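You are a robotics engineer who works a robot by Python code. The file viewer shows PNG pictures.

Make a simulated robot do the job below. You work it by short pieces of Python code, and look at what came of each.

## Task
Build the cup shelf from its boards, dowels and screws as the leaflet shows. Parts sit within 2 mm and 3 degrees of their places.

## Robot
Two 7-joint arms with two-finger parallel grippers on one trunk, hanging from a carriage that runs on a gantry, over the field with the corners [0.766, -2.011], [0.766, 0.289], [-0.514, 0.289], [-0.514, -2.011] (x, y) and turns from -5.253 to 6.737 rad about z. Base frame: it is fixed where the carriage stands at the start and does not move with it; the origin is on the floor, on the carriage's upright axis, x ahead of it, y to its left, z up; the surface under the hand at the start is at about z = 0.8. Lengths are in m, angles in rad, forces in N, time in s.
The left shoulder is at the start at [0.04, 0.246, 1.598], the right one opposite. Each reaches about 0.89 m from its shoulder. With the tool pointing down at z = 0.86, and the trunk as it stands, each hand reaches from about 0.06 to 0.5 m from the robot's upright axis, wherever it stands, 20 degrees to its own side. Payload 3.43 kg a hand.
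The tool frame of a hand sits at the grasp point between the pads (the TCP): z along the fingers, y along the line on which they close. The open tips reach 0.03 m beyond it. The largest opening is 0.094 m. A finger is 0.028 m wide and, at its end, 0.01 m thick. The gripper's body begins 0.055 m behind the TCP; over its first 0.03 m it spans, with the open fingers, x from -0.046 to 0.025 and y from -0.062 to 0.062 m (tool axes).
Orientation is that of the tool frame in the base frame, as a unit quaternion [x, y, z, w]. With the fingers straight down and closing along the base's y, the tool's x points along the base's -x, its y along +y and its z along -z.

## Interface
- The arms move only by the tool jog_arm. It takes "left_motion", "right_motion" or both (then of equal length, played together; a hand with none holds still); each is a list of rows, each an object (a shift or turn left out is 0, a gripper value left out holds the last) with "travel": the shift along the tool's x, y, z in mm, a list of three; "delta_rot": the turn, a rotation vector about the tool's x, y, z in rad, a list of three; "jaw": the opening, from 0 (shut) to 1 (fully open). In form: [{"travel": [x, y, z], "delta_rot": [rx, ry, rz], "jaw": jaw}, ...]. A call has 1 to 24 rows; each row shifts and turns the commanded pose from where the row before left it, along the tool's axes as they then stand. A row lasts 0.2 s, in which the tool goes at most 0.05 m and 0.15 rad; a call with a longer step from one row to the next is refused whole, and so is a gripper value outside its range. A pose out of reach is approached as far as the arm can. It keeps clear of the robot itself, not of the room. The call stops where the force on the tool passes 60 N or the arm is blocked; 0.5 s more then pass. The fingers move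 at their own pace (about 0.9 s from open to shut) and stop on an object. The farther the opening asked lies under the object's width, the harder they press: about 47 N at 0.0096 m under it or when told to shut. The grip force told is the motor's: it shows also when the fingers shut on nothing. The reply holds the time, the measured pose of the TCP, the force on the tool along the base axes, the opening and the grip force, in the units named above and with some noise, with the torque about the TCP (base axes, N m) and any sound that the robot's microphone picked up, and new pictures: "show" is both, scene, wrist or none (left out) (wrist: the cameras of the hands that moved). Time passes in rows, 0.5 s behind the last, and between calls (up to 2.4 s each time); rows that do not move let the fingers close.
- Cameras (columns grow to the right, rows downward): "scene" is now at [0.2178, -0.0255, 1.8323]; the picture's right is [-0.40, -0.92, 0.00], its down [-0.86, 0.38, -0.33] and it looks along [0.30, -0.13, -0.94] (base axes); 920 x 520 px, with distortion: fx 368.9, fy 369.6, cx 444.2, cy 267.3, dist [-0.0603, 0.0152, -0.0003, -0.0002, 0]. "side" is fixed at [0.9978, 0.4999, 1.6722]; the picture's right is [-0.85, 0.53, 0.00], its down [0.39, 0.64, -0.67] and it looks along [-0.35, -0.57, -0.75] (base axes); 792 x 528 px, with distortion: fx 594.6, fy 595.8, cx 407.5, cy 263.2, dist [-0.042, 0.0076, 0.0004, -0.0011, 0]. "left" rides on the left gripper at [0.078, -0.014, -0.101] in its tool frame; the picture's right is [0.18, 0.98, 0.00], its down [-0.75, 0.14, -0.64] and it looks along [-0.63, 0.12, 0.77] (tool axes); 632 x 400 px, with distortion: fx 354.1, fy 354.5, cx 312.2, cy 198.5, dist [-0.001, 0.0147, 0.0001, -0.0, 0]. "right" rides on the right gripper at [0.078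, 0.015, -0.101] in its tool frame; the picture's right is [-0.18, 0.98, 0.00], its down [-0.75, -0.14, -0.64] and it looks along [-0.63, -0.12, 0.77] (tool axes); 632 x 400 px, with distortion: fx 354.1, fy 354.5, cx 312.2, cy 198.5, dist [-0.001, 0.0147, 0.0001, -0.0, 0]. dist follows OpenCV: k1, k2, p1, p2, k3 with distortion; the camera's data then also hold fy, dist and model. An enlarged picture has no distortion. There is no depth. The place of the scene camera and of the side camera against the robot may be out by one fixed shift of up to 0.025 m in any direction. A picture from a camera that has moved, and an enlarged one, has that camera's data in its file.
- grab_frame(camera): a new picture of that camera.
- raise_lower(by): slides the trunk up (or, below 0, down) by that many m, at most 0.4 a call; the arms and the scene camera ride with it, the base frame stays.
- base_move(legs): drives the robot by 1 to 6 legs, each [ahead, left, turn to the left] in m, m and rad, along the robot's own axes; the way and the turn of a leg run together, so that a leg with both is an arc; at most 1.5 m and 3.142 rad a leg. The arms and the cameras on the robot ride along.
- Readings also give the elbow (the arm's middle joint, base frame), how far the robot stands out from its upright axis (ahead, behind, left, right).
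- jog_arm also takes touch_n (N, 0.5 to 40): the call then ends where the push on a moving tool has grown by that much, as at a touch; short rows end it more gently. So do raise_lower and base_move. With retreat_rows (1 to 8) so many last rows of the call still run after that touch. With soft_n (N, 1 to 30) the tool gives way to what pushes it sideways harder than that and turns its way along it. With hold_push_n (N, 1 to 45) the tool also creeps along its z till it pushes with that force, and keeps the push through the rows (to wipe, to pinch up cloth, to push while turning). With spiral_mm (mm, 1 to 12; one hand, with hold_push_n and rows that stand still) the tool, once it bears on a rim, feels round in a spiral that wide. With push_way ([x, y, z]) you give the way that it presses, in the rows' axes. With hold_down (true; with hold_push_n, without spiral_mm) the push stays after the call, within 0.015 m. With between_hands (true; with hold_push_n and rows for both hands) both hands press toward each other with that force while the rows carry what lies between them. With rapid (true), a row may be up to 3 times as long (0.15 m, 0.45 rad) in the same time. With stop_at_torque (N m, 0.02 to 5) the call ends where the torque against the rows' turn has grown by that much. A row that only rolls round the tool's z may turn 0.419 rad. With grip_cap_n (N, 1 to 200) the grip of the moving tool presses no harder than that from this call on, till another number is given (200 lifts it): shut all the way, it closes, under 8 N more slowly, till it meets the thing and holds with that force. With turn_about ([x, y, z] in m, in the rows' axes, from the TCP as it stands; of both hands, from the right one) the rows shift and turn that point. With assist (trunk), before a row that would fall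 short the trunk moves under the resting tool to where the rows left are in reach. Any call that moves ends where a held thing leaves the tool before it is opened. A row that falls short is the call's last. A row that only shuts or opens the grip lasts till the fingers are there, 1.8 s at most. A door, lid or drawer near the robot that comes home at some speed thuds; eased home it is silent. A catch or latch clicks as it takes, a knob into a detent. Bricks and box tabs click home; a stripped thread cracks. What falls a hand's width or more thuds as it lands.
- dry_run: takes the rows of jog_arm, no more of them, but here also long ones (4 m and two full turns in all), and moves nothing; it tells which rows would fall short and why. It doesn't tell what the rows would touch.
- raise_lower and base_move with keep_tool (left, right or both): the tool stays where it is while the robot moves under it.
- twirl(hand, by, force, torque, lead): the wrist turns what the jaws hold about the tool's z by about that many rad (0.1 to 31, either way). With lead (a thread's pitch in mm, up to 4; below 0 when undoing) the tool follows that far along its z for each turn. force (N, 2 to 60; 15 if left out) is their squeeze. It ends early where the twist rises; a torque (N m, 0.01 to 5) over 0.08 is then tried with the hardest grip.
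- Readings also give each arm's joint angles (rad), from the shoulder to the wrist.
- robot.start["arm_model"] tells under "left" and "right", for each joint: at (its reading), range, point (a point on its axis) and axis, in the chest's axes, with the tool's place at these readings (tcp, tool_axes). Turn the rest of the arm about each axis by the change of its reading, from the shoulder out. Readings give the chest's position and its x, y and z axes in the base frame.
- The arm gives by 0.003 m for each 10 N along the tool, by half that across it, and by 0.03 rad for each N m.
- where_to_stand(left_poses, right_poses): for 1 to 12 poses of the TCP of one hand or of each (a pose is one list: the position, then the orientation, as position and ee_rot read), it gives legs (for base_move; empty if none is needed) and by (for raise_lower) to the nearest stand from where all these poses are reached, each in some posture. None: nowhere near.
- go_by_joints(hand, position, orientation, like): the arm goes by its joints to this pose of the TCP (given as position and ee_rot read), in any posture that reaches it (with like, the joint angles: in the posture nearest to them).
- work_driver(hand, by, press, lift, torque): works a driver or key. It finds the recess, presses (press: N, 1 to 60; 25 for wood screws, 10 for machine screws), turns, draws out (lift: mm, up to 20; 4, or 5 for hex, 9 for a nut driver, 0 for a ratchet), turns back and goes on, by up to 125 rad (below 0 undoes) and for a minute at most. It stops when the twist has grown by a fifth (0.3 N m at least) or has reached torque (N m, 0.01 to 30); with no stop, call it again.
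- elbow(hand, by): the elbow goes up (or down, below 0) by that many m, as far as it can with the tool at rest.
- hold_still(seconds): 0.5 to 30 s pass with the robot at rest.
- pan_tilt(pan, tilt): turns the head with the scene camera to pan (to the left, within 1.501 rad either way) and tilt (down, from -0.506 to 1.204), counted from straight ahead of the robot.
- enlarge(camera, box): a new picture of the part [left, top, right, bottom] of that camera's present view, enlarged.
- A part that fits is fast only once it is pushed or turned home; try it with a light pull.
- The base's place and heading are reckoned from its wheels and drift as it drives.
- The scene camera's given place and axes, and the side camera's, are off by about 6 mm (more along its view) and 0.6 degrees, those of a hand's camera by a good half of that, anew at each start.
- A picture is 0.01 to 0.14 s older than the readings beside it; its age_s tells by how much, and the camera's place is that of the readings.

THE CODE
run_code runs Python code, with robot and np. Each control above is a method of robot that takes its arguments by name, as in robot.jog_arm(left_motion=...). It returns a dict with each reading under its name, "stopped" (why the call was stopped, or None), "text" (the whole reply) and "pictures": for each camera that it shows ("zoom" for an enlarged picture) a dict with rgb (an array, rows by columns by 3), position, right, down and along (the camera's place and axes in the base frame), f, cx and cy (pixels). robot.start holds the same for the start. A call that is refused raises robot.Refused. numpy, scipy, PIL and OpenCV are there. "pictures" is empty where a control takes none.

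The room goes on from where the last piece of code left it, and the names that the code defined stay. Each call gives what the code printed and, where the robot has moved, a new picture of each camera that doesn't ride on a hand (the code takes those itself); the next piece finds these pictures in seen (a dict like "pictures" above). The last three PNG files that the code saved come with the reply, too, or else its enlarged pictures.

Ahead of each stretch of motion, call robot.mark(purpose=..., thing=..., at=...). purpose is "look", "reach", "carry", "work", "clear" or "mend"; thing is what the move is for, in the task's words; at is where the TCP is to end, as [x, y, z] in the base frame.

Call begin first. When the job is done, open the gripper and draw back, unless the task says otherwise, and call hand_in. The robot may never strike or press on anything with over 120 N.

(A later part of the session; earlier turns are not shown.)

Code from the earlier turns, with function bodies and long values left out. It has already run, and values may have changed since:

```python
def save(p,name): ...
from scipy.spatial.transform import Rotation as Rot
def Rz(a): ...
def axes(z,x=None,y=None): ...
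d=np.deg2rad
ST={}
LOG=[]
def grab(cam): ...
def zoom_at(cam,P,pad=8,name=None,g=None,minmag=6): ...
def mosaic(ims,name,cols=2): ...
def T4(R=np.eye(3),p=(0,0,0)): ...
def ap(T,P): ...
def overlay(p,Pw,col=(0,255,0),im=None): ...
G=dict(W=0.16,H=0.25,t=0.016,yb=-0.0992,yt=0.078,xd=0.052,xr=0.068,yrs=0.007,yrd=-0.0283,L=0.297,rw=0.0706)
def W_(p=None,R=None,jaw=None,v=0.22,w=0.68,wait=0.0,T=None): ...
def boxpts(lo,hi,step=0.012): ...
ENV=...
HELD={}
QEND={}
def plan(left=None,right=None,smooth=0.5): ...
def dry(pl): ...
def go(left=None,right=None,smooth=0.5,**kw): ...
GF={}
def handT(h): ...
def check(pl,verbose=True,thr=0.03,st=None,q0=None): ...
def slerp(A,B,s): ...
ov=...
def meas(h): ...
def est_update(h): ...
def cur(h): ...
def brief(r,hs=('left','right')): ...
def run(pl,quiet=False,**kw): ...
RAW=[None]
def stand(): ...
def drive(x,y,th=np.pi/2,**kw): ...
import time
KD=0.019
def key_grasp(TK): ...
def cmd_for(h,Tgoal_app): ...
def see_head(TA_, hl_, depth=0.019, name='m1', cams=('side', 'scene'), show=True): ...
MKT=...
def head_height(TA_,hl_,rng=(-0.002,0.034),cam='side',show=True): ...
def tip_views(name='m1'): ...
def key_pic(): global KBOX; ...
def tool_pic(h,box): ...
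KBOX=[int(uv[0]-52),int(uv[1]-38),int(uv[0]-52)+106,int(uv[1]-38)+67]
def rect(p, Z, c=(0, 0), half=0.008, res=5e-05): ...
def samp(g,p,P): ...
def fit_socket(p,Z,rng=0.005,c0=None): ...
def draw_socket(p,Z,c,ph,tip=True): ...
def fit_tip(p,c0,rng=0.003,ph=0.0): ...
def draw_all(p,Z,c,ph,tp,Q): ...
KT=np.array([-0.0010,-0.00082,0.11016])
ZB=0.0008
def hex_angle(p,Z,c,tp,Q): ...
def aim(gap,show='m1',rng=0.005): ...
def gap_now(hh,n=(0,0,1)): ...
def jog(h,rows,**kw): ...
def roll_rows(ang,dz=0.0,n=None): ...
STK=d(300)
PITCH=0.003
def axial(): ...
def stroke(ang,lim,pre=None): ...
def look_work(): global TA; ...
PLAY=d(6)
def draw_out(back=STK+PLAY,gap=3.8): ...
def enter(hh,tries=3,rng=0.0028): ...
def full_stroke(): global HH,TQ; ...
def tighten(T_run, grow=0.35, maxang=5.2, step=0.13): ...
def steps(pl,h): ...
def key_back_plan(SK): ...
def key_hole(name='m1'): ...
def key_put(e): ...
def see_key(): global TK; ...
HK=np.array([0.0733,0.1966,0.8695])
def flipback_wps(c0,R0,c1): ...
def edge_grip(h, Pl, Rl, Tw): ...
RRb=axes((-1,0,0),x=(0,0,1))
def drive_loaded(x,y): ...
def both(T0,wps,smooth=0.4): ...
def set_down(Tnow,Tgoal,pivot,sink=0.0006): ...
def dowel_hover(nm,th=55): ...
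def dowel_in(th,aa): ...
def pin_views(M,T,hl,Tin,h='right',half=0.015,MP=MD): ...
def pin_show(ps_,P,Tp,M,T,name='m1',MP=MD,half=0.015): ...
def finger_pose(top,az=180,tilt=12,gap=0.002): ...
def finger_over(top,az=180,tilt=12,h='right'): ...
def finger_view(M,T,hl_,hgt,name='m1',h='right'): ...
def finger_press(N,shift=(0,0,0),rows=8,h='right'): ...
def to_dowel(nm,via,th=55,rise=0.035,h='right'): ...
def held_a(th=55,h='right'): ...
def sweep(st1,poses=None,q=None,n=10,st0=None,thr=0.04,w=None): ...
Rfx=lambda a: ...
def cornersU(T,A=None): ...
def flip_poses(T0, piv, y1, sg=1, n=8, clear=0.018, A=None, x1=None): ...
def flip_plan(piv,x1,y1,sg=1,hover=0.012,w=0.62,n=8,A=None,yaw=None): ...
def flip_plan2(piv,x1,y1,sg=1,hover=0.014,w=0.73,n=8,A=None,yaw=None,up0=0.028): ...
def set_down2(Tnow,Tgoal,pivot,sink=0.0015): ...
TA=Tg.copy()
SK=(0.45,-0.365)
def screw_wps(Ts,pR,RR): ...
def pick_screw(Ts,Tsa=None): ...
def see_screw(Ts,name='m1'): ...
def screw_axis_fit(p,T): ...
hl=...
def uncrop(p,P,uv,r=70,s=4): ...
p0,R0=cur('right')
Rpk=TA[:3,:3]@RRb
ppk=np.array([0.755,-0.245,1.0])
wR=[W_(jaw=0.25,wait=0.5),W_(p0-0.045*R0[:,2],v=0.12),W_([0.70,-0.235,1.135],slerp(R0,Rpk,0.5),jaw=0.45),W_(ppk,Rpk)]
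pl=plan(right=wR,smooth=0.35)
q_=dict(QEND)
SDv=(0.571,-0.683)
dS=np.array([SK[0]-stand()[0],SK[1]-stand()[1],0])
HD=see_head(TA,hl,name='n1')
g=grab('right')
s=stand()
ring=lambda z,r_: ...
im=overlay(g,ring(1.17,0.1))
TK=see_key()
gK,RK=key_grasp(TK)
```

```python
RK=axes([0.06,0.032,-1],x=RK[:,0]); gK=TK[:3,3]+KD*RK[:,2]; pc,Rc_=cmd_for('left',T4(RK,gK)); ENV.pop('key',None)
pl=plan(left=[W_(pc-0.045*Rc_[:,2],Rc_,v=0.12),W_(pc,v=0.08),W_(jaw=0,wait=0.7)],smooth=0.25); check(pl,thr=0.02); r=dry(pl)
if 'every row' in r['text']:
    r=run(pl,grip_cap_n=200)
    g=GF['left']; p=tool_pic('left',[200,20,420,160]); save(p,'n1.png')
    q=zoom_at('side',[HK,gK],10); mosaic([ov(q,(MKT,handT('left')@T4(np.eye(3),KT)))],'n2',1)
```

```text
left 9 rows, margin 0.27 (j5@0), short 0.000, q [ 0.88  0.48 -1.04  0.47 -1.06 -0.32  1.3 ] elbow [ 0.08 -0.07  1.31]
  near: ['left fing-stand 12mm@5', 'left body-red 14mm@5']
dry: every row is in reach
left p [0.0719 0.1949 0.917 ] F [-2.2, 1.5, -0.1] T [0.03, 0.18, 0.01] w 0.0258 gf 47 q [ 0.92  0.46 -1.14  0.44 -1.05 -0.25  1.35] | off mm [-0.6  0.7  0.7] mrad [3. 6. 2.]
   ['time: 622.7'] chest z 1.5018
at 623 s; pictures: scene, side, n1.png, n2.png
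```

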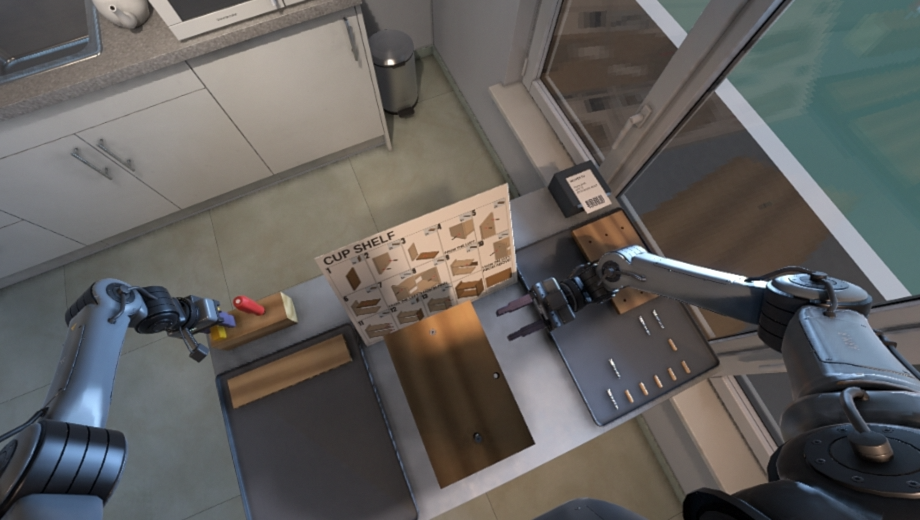

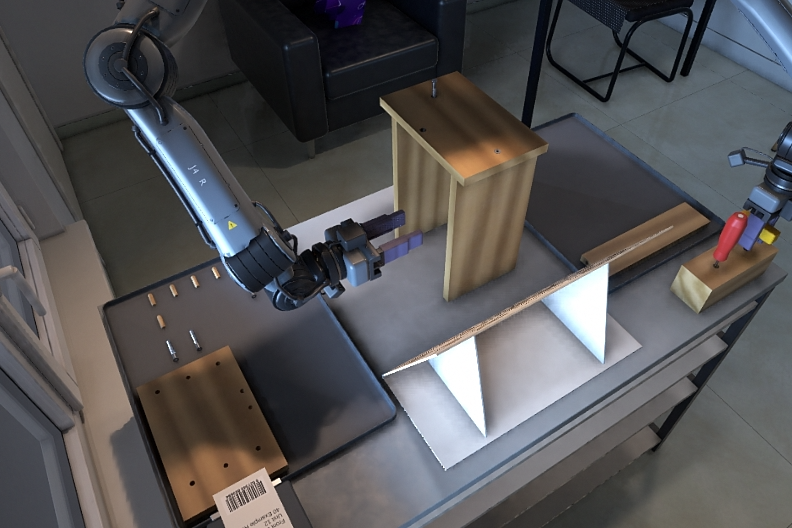

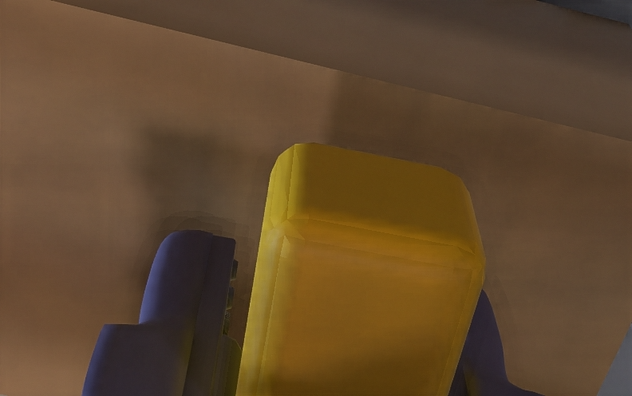

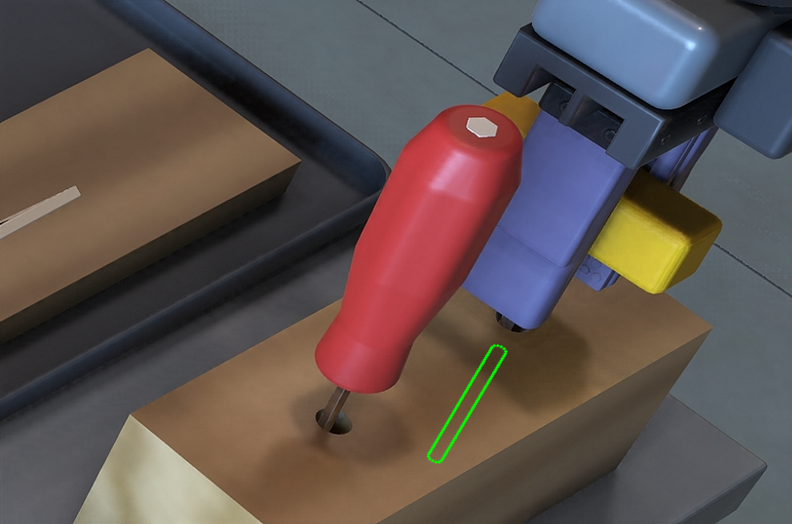

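```python
HELD['left']=np.vstack([np.linspace([0,0,0],KT,12),boxpts([-0.0375,-0.01,-0.019],[0.0375,0.01,0.004])])
azR=lambda az: axes([0,0,-1],x=[np.cos(d(az)),np.sin(d(az)),0])
p0,R0=cur('left'); Rv=axes([0,0,-1],x=R0[:,0]); pv=np.r_[HK[:2]-(Rv@KT)[:2]*0.5,p0[2]+0.008]
s0=stand(); dS=np.array([SDv[0]-s0[0],SDv[1]-s0[1],0]); Rd=Rz(s0[2]-np.pi/2)@azR(255); pd=HD+[0,0,0.03]-azR(255)@KT-dS
wL=[W_(pv,Rv,v=0.03),W_(pv+[0,0,0.085],v=0.15),W_(pv+[0.01,-0.02,0.19],slerp(Rv,Rd,0.2)),W_([0.25,0.13,pd[2]-0.02],slerp(Rv,Rd,0.7)),W_(pd,Rd)]
pl=plan(left=wL,smooth=0.3); check(pl,thr=0.03); r=dry(pl); print(pd)
sweep([SDv[0],SDv[1],np.pi/2,1.50],poses={'left':(pd,Rd)},q=dict(QEND))
for L_ in LOG:
    if 365<L_['time']<382: print(L_['time'],np.round(L_['left_position'],3),np.round(L_['left_joint angles'],2),np.round(np.rad2deg(np.arctan2(*Rot.from_quat(L_['left_ee_rot']).as_matrix()[1::-1,0]))))
```

```text
left 17 rows, margin 0.02 (j5@16), short 0.000, q [ 1.82  0.35 -1.74  1.77 -1.45  0.22  2.72] elbow [ 0.12 -0.    1.58]
  near: ['left held-stand -36mm@1', 'left held-table 8mm@0', 'left body-red 11mm@1', 'left fing-stand 14mm@0']
dry: every row is in reach
[0.3919 0.0942 1.285 ]
  sweep: ['left held-screw 27mm@1.0']
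365.9 [ 0.5   -0.123  1.252] [ 1.9   0.3  -1.93  1.75 -1.26  0.27  2.63] -112.0
366.9 [ 0.5   -0.123  1.247] [ 1.89  0.3  -1.93  1.75 -1.25  0.26  2.61] -113.0
370.1 [ 0.502 -0.125  1.244] [ 2.15  0.15 -2.29  1.82 -0.84  0.4  -2.44] -52.0
373.6 [ 0.502 -0.126  1.248] [ 1.88  0.3  -1.92  1.76 -1.26  0.24  2.61] -114.0
374.6 [ 0.501 -0.123  1.245] [ 1.87  0.29 -1.92  1.74 -1.27  0.24  2.66] -110.0
378.3 [ 0.5   -0.121  1.243] [ 2.13  0.17 -2.27  1.8  -0.87  0.41 -2.42] -49.0
381.8 [ 0.501 -0.124  1.245] [ 1.86  0.31 -1.9   1.75 -1.28  0.22  2.65] -110.0
at 623 s; pictures: scene, side
```

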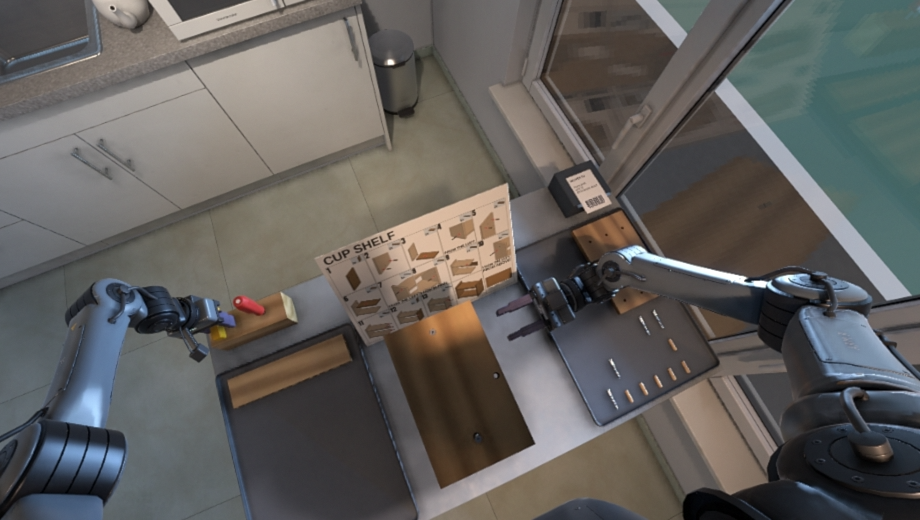

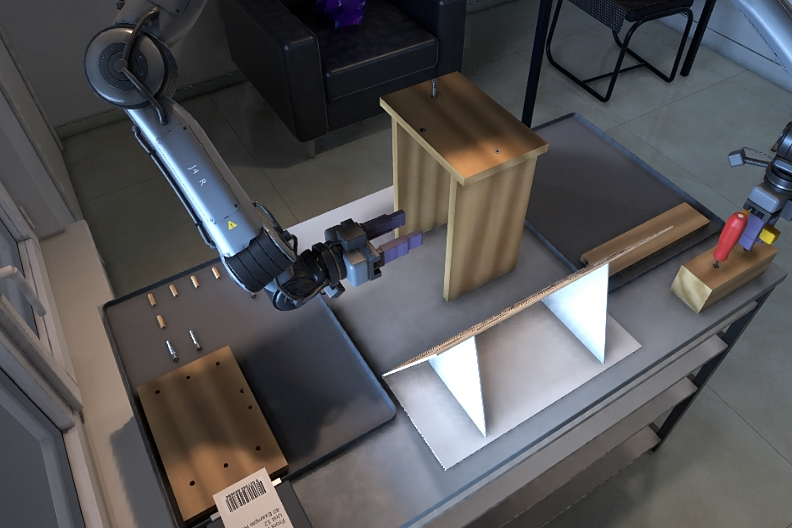

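```python
robot.mark(purpose='carry',thing='hex key',at=[float(v) for v in HD+[0,0,0.14]]); r=run(pl)
if not r['stopped']:
    rep=sweep([SDv[0],SDv[1],np.pi/2,1.50])
    if all(v[0]>0.015 for v in rep.values()):
        r=drive(*SDv); look_work(); HD=see_head(TA,hl,name='n1')
        p=tool_pic('left',KBOX); tp,Q,s3=fit_tip(p,KT[:2],0.004); print('tip',np.round(1000*tp,2),s3)
        mosaic([overlay(p,tp+Q)],'n2',1)
```

```text
left p [0.3921 0.094  1.2855] F [-0.4, -0.5, -1.3] T [-0.01, 0.03, 0.04] w 0.0257 gf 47 q [ 1.98  0.31 -1.94  1.8  -1.25  0.33  2.79] | off mm [ 0.2 -0.2  0.5] mrad [-1. -4.  4.]
   ['time: 626.5'] chest z 1.5001
  sweep: ['left held-screw 29mm@1.0']
left p [ 0.5107 -0.2269  1.2853] F [-0.4, 0.5, -1.0] T [-0.01, 0.0, 0.0] w 0.0257 gf 47 q [ 1.98  0.31 -1.94  1.8  -1.25  0.33  2.78] | off mm [0. 0. 0.] mrad [0. 0. 0.]
right p [ 0.7972 -0.3938  1.0012] F [-0.2, -0.9, 0.5] T [0.0, 0.02, -0.03] w 0.0427 gf 0 q [ 0.28  0.93 -1.14  1.29 -0.69  1.17 -0.01] | off mm [0. 0. 0.] mrad [0. 0. 0.]
   ['time: 629.0'] chest z 1.5012
   stand [ 0.5696 -0.681   1.5732  1.5012]
head [ 0.5111 -0.2239  1.1446] err mm 0.26 from hole mm [ 0.2 -0.3 30.4]
tip [  0.34   1.18 110.16] 2.9745128
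at 629 s; pictures: scene, side, n1.png, n2.png
```

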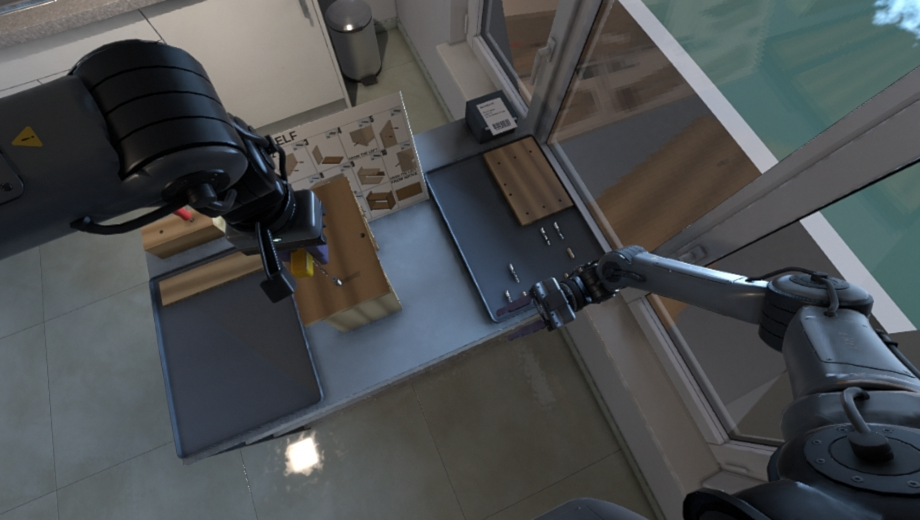

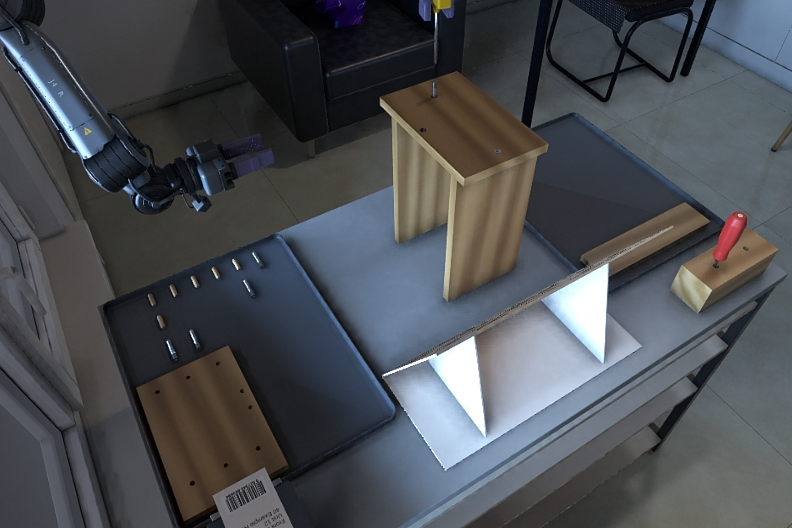

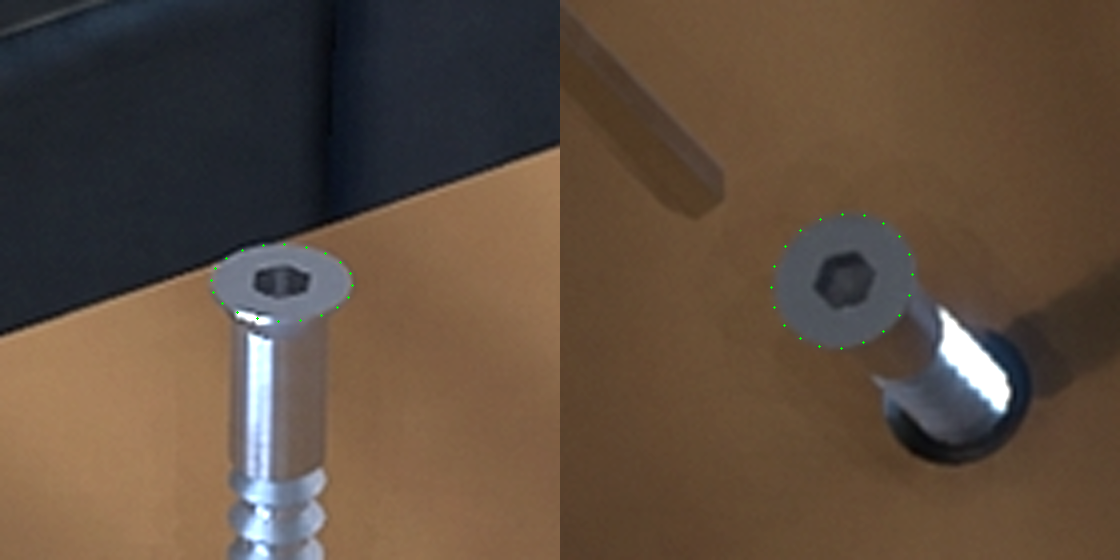

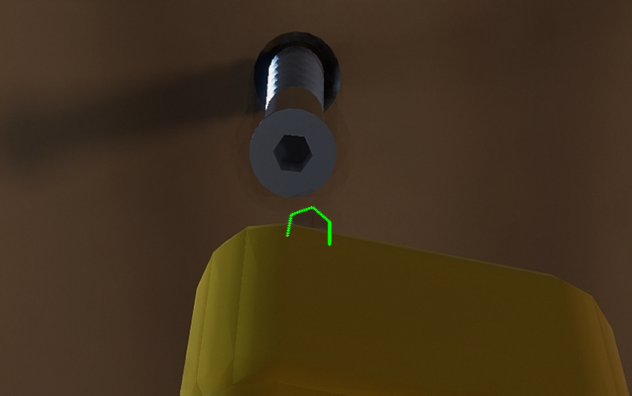

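```python
KT=tp.copy(); QK=Q; HRs=np.array([0.036,G['yt'],0.102]); g=ap(TA,HRs); Rg=TA[:3,:3]@RRb; pr,Rr=cur('right')
Rd=azR(250); pd=HD+[0,0,0.005+ZB]-Rd@KT
pl=plan(right=[W_([g[0]+0.12,g[1]-0.01,g[2]],Rg),W_(g+[0.075,0,0]),W_(g,v=0.12)],left=[W_(pd+[0,0,0.008],Rd,v=0.04),W_(pd,v=0.02)],smooth=0.35); check(pl,thr=0.012); r=dry(pl)
if 'every row' in r['text']:
    robot.mark(purpose='reach',thing='top shelf (steady it) and screw',at=[float(v) for v in g]); r=run(pl)
    if not r['stopped']:
        look_work(); r=go(right=edge_grip('right',HRs,RRb,TA),smooth=0.1,grip_cap_n=200); look_work(); HD=see_head(TA,hl,name='n1')
        HH=(HD-ap(TA,hl))[2]; e,ph,im,inf=aim(gap_now(HH),'n2')
```

```text
left 11 rows, margin 0.14 (j5@10), short 0.000, q [ 1.86  0.31 -1.85  1.77 -1.33  0.23  2.67] elbow [ 0.25 -0.32  1.59]
right 11 rows, margin 0.67 (j2@10), short 0.000, q [ 0.62  0.27 -1.21  0.77 -0.65  0.98  0.16] elbow [ 0.88 -0.44  1.24]
  near: ['left held-screw 4mm@5', 'right body-shB 11mm@10']
dry: every row is in reach
left p [ 0.5118 -0.2242  1.2594] F [-0.2, -0.2, -1.1] T [0.0, 0.04, 0.0] w 0.0257 gf 47 q [ 1.94  0.3  -1.96  1.78 -1.22  0.29  2.7 ] | off mm [-0.6 -0.2 -1.2] mrad [-3. -4.  4.]
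right p [ 0.5479 -0.2241  0.9966] F [-0.1, 0.2, -0.5] T [0.03, 0.05, -0.01] w 0.0427 gf 0 q [ 0.64  0.26 -1.24  0.74 -0.63  1.01  0.18] | off mm [1.2 0.2 0.4] mrad [4. 0. 1.]
   ['time: 631.7'] chest z 1.5013
right off centre mm -0.0 mrad [-3. -1. -1.]
right p [ 0.5475 -0.2232  0.9963] F [1.0, -1.1, 0.8] T [-0.01, -0.11, 0.17] w 0.0201 gf 47 q [ 0.64  0.25 -1.24  0.74 -0.63  1.01  0.18] | off mm [ 0.2  0.9 -0.3] mrad [-2.  4.  1.]
   ['time: 632.9'] chest z 1.5013
head [ 0.511  -0.2235  1.1447] err mm 0.28 from hole mm [ 0.5 -0.5 30.4]
gap 4.3: socket - tip mm [-0.4 -0.3] hex 19.4 (20.5) coh 0.61 rim 3.4 tip [0.38 0.94] 3.5
at 633 s; pictures: scene, side, n1.png, n2.png
```

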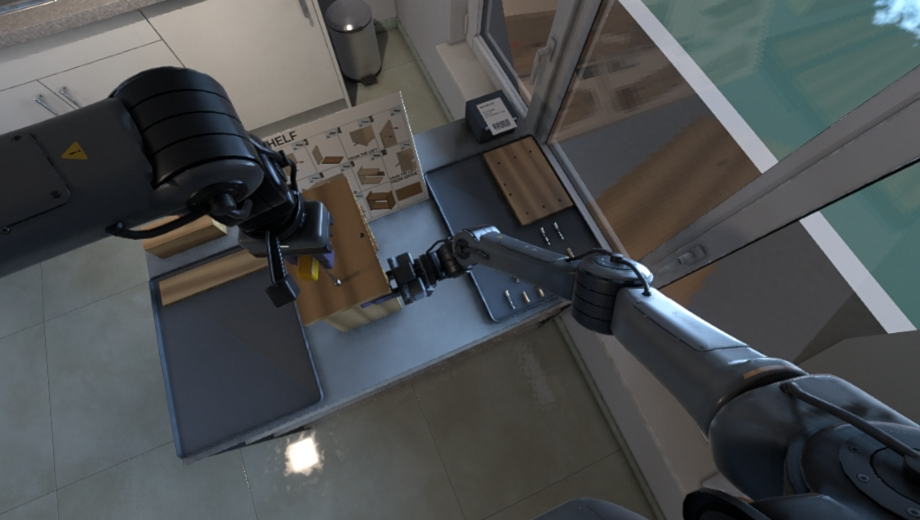

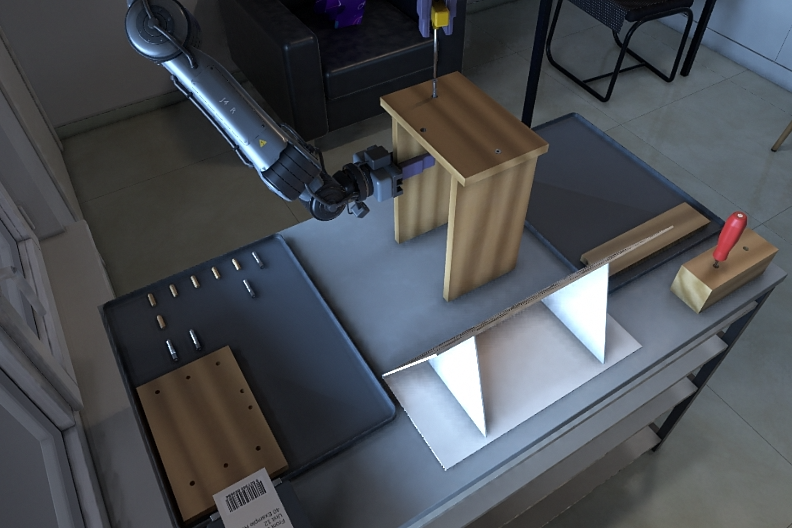

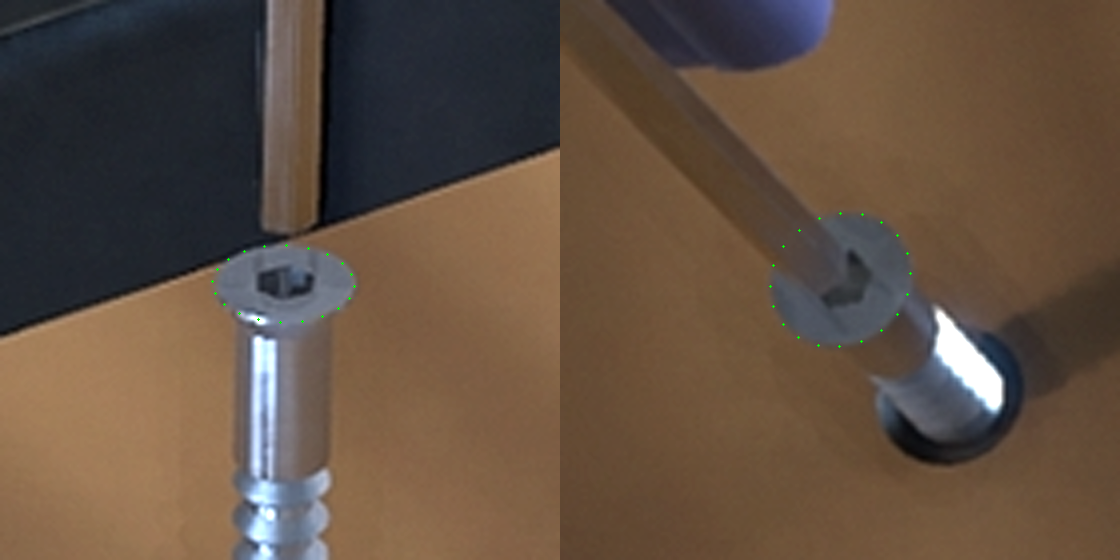

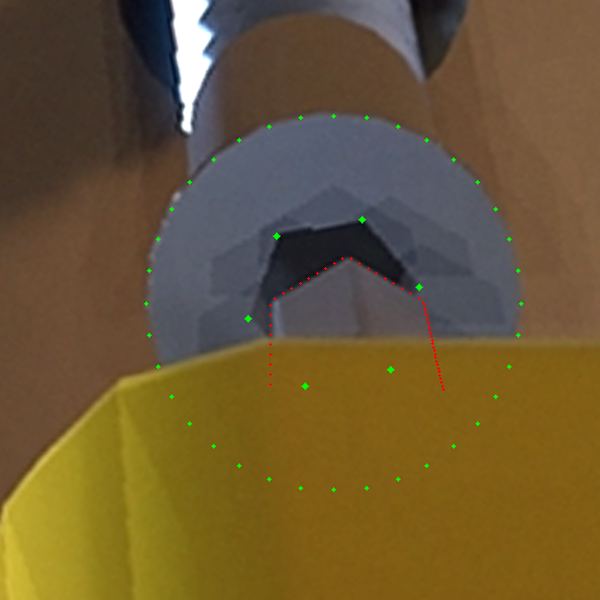

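```python
KT=inf['tp'].copy(); ZB=0.0002; PRESS=25; TQ=0.2; DL=[]
def stroke(ang,lim,pre=None):
    F,T=axial(); r=jog('left',[{'travel':[0,0,max(0,(PRESS-F)*0.33)]}]+roll_rows(ang,PITCH*1000*ang/2/np.pi),stop_at_torque=lim); F,T=axial()
    return r,F,T
robot.mark(purpose='work',thing='screw',at=[float(v) for v in ap(TA,hl)+[0,0,0.107]])
ok=enter(HH); print(ok,axial(),ST['left_joint angles'])
if ok:
    ok=full_stroke(); print(ok,DL[-1]); hm,im=head_height(TA,hl); save(im,'n1.png')
```

```text
gap 4.9: socket - tip mm [-0.65 -0.  ] hex 19.5 (20.0) coh 0.61 rim 3.6 tip [0.38 0.94] 3.6
gap 2.9: socket - tip mm [ 0.45 -0.4 ] hex 0.2 (0.5) coh 0.69 rim 3.9 tip [0.38 0.94] 3.4
gap 0.0: socket - tip mm [-0.95  0.1 ] hex -12.0 (0.0) coh 0.57 rim 2.1 tip [0.38 0.94] 0.0
True (np.float64(2.7990881525914206), np.float64(0.009991351544658177)) [1.957, 0.279, -2.016, 1.784, -1.168, 0.293, 2.36]
head stands 27.6 mm (side 0.3)
== t 638 HH 28.0 F 19.3 T 0.22 w 0.0257 q [ 2.15  0.16 -2.29  1.82 -0.86  0.41 -2.6 ] None right [1.5, -2.7, 0.3] [0.16, 0.15, -0.2]
True (np.float64(0.028016888567125874), np.float64(0.02761688856712586), np.float64(19.299890740594343), np.float64(0.22059627874645688))
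head stands 27.6 mm (side 0.3)
at 638 s; pictures: scene, side, m1.png, n1.png
```

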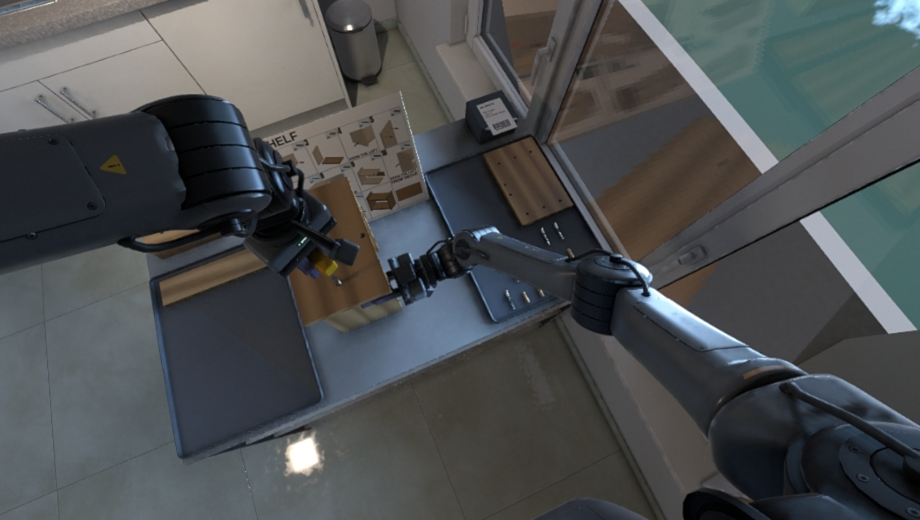

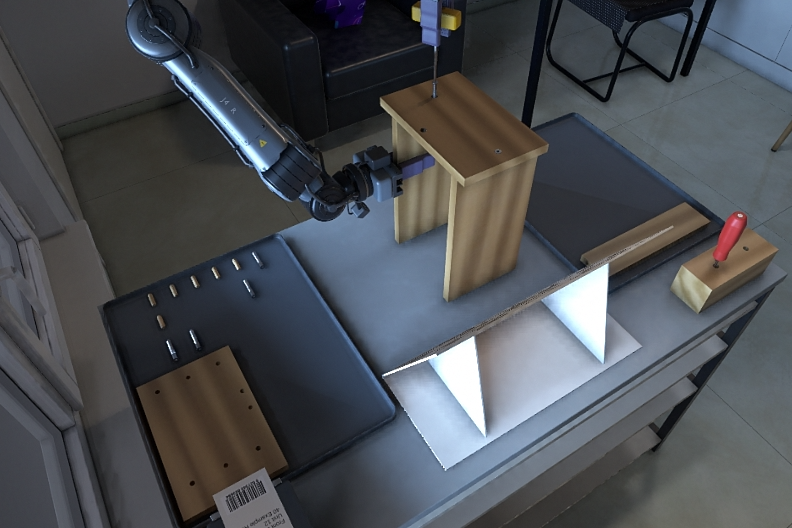

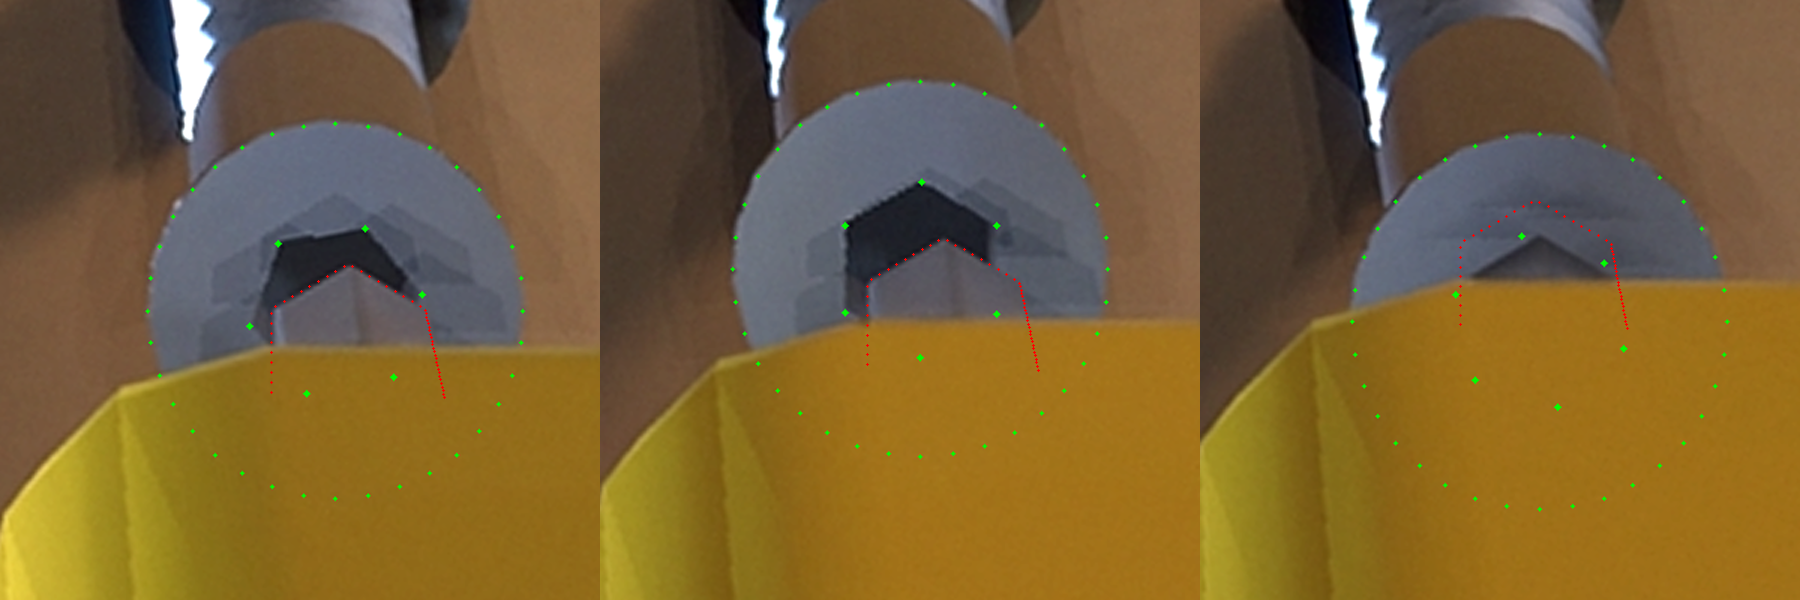

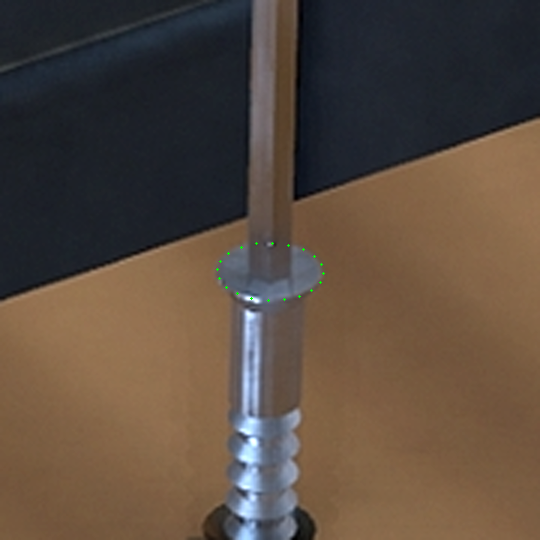

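```python
PRESS=18; HH=0.0278
def strokes(n):
    for k in range(n):
        if HH<0.0029: return True
        draw_out(); look_work()
        if not (enter(HH) and full_stroke()): print('halt'); return False
    return True
t0=time.time(); ok=strokes(5); print(ok,time.time()-t0)
```

```text
gap 0.2: socket - tip mm [1.35 1.35] hex 2.7 (2.0) coh 0.77 rim 3.5 tip [0.22 0.34] 2.5
unsure
halt
False 29.399930238723755
at 642 s; pictures: scene, side, m1.png
```

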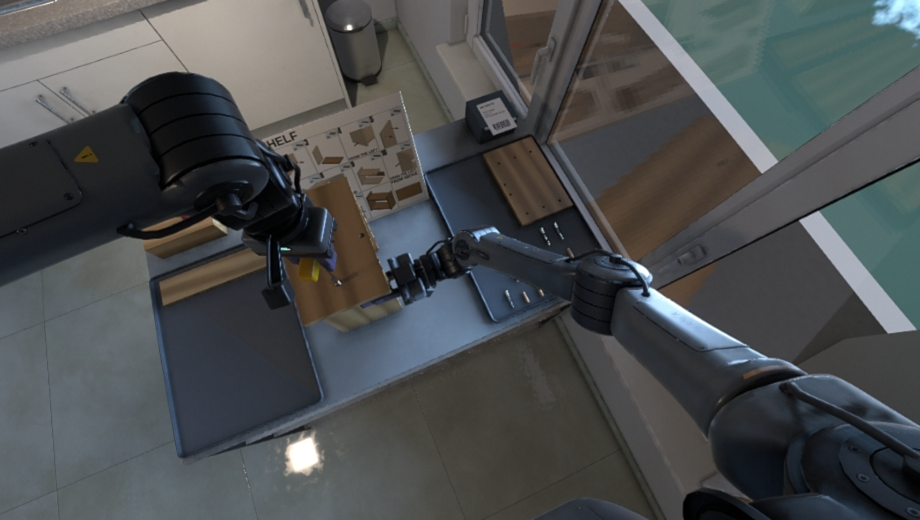

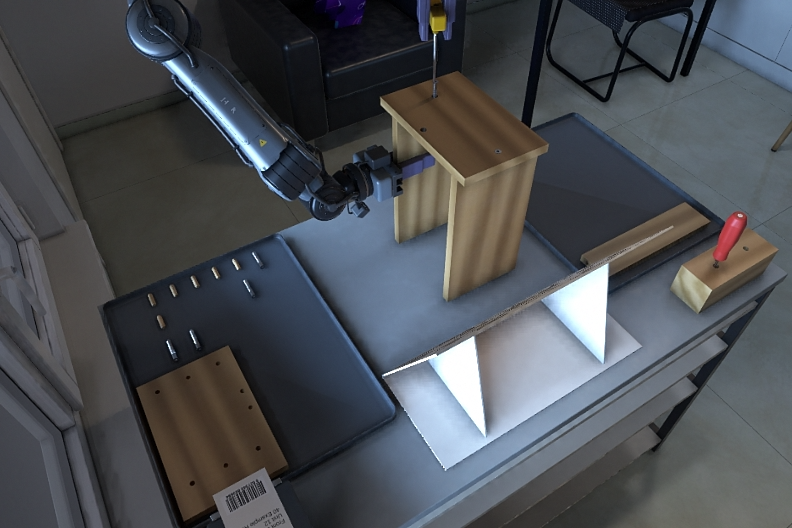

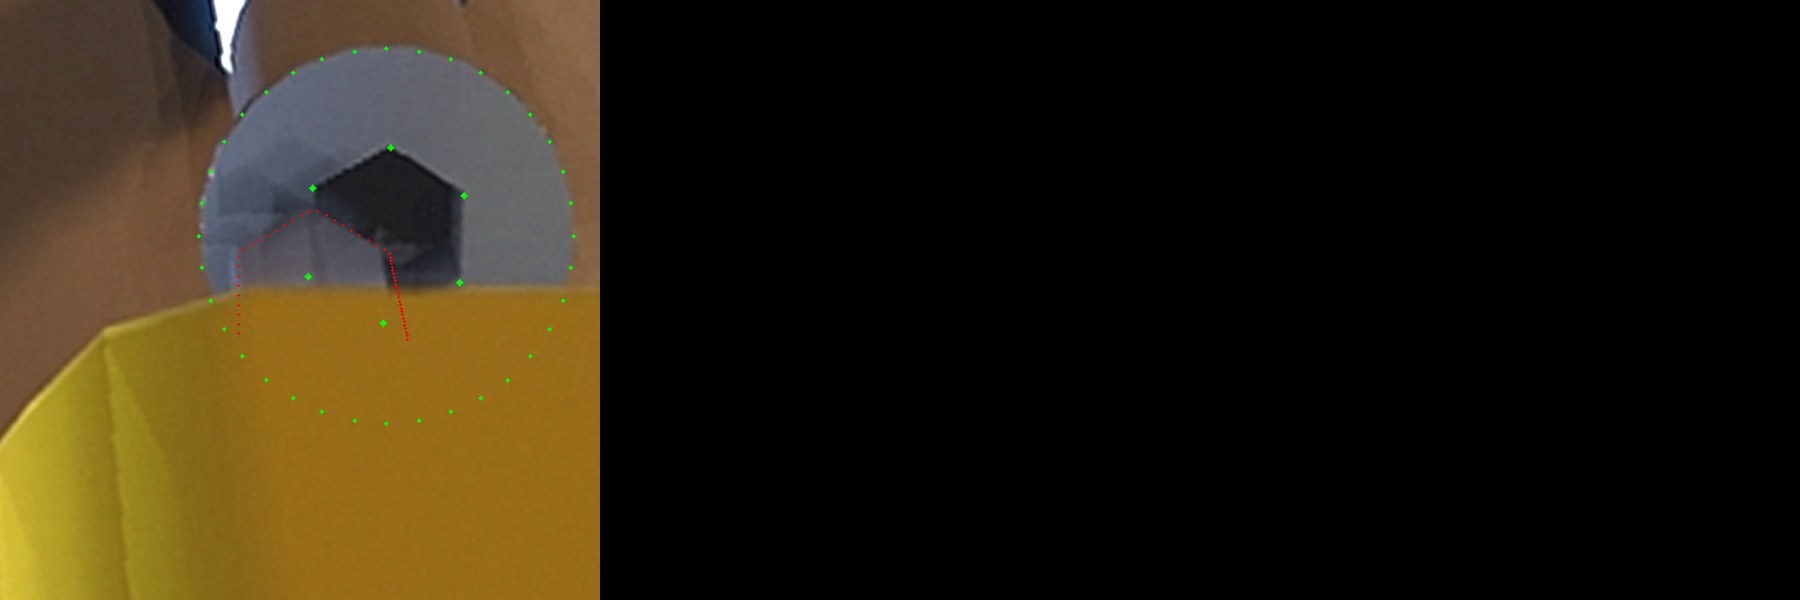

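```python
brief(RAW[0],['left']); print(cur('left')[0],meas('left')[0],ap(TA,hl))
HD=see_head(TA,hl,depth=0.05-HH,name='n1'); p=tool_pic('left',KBOX); tp,Q,s3=fit_tip(p,KT[:2],0.0015); print(np.round(tp*1000,2),s3)
```

```text
left p [ 0.513  -0.2237  1.2522] F [-1.1, -0.7, -0.4] T [-0.02, -0.01, 0.04] w 0.0257 gf 47 q [ 1.89  0.3  -1.92  1.77 -1.26  0.24  2.57] | off mm [ 0.4  0.1 -0.6] mrad [ 3. -1. -2.]
   ['time: 641.8'] chest z 1.5022
[ 0.5126 -0.2238  1.2528] [ 0.513  -0.2237  1.2522] [ 0.5102 -0.2233  1.1144]
head [ 0.5095 -0.2231  1.1421] err mm 0.12 from hole mm [-0.8  0.1 27.7]
[  1.88   2.12 110.16] 4.3209057
at 642 s; pictures: n1.png
```

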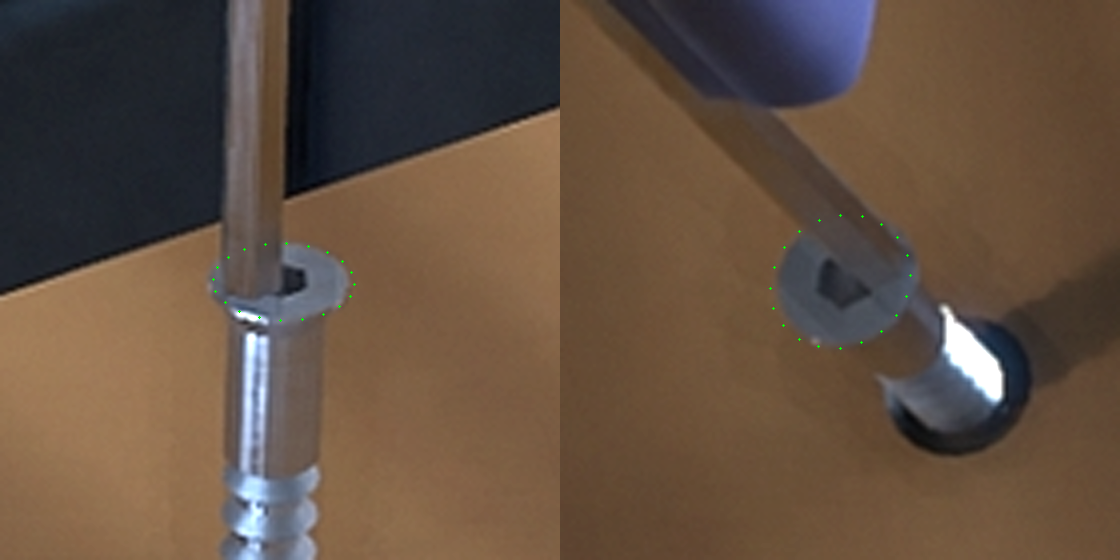

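```python
def draw_out(back=STK+PLAY,gap=3.6):
    F,T=axial(); un=min(0.06,0.035*max(T,0)+0.01); total=gap-1000*gap_now(HH); first=min(total-5.5,0.42*max(F,0))
    rows=[{'travel':[0,0,-first],'delta_rot':[0,0,-un]},{'travel':[0,0,-(total-first)]}]
    if back: rows+=roll_rows(-(back-un))
    r=jog('left',rows); est_update('left'); return r
HH=0.0277
jog('left',[{'travel':[0,0,-3.2]},{'travel':[1.3,1.7,0]}]); est_update('left')
ok=enter(HH) and full_stroke(); print(ok)
if ok: ok=strokes(2)
```

```text
gap 3.7: socket - tip mm [ 0.2 -0.7] hex 2.3 (0.5) coh 0.66 rim 3.8 tip [0.38 0.34] 2.8
gap 0.0: socket - tip mm [-0.95 -0.75] hex -6.3 (1.0) coh 0.29 rim 2.3 tip [0.38 0.94] 0.0
   not seated?
False
at 644 s; pictures: scene, side, m1.png
```

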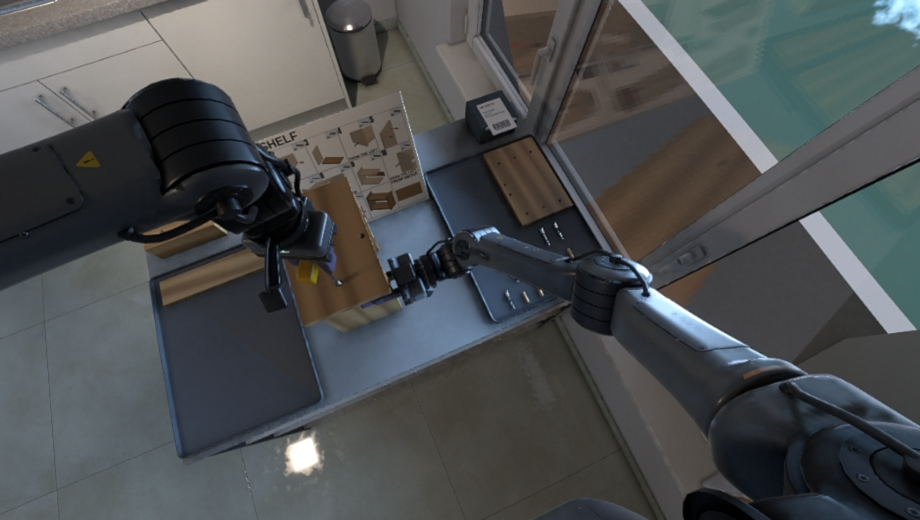

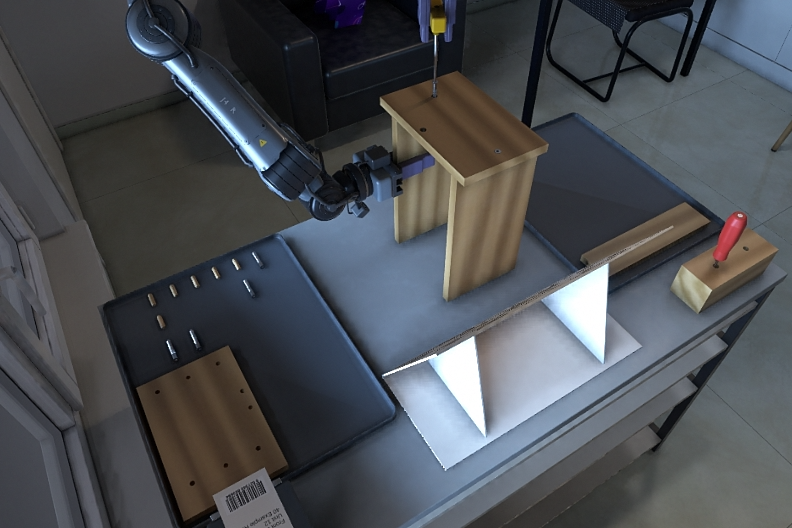

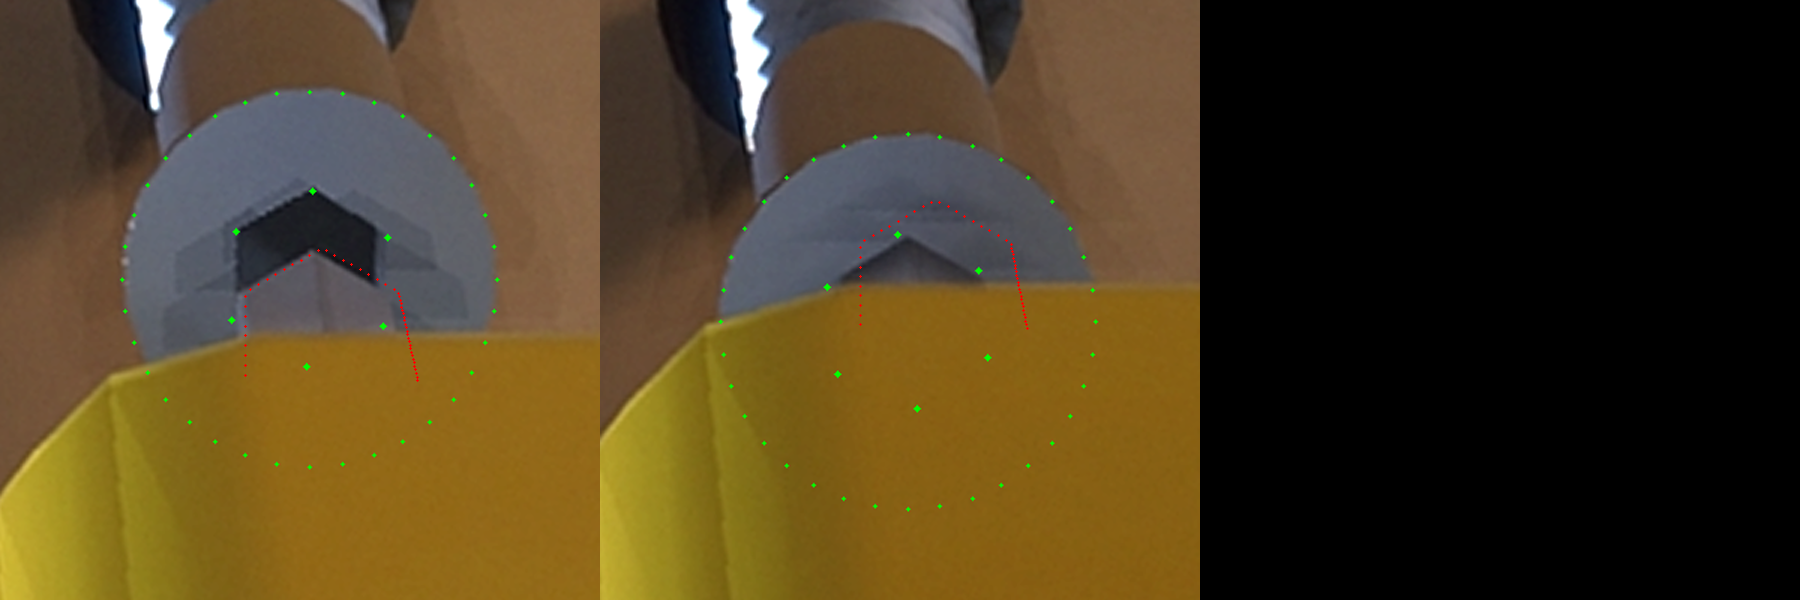

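```python
KT[1]+=-0.00075-0.00008
def enter(hh,tries=3,rng=0.0028):
    ims=[]
    for k in range(tries):
        g=gap_now(hh); e,ph,im,inf=aim(g,None,rng); ims.append(im)
        if inf['s1']<2.5 or not 0.0005<g<0.013 or np.abs(e).max()>rng: mosaic(ims,'m1',3); print('unsure'); return False
        if inf['co']<0.4: ph=inf['ph0']
        if np.linalg.norm(e)>0.0022 or g>0.0055 or abs(ph)>d(12):
            rows=[{'travel':[e[0]*500,e[1]*500,(g-0.003)*500],'delta_rot':[0,0,ph/2]}]*2; jog('left',rows); est_update('left'); continue
        rest=g*1000+2.5+2.5-0.5
        r=jog('left',[{'travel':[e[0]*1000,e[1]*1000,0.5],'delta_rot':[0,0,ph]}]+[{'travel':[0,0,rest/3]}]*3)
        e2,_,im,inf=aim(0.0,None,0.0016); ims.append(im); F,T=axial(); dz=(ap(T4(meas('left')[1],meas('left')[0]),KT)-ap(TA,hl))[2]-hh-ZB
        print('   depth %.1f F %.1f'%(-dz*1000,F))
        if -0.00135<e2[0]<-0.0006 and abs(e2[1]-0.0001)<0.0007 and dz<-0.0011 and F<7:
            KT[1]+=0.7*(e2[1]-0.0001); mosaic(ims,'m1',3); return True
        print('   not seated?'); break
    mosaic(ims,'m1',3); return False
t0=time.time(); ok=full_stroke() and strokes(4); print(ok,time.time()-t0)
```

```text
head stands 25.4 mm (side 0.3)
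== t 648 HH 25.2 F 15.1 T 0.32 w 0.0257 q [ 2.13  0.17 -2.27  1.83 -0.88  0.4  -2.59] None right [0.8, -2.4, 0.5] [0.02, 0.56, 0.12]
gap 3.6: socket - tip mm [-0.1  0.2] hex 2.5 (0.5) coh 0.65 rim 3.6 tip [ 0.3  -0.17] 3.5
gap 0.0: socket - tip mm [-1.  -0.1] hex -27.0 (1.0) coh 0.05 rim 2.3 tip [0.38 0.11] 0.0
   depth 3.0 F 4.2
head stands 22.7 mm (side 0.3)
== t 658 HH 22.7 F 14.4 T 0.37 w 0.0257 q [ 2.14  0.17 -2.29  1.83 -0.86  0.4  -2.58] None right [1.1, -2.2, -0.1] [0.07, 0.11, 0.24]
gap 3.5: socket - tip mm [ 0.1 -0.2] hex 2.1 (1.5) coh 0.67 rim 3.7 tip [ 0.34 -0.31] 3.4
gap 0.0: socket - tip mm [-1.  -0.1] hex -18.0 (3.5) coh 0.28 rim 2.2 tip [ 0.38 -0.03] 0.0
   depth 3.8 F 5.9
head stands 20.3 mm (side 0.3)
== t 667 HH 20.3 F 14.1 T 0.47 w 0.0257 q [ 2.12  0.17 -2.27  1.82 -0.88  0.39 -2.58] None right [0.5, -3.3, 0.5] [0.12, 0.0, -0.19]
gap 3.5: socket - tip mm [-0.6 -0.6] hex 1.4 (2.5) coh 0.67 rim 3.6 tip [ 0.38 -0.49] 3.4
gap 0.0: socket - tip mm [-1.   -0.15] hex 28.9 (4.5) coh 0.34 rim 2.4 tip [ 0.38 -0.17] 0.0
   depth 3.6 F 3.8
head stands 17.8 mm (side 0.3)
== t 679 HH 17.8 F 15.6 T 0.56 w 0.0257 q [ 2.11  0.18 -2.27  1.82 -0.88  0.39 -2.58] None right [1.3, -2.3, -0.2] [0.02, 0.24, -0.09]
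gap 3.5: socket - tip mm [0.35 0.05] hex 1.7 (0.0) coh 0.69 rim 4.0 tip [ 0.34 -0.63] 3.3
gap 0.0: socket - tip mm [0.4  1.25] hex 1.9 (-3.0) coh 0.65 rim 3.2 tip [ 0.38 -0.35] 0.0
   depth 0.2 F 9.6
   not seated?
halt
False 273.4482660293579
at 686 s; pictures: scene, side, m1.png
```

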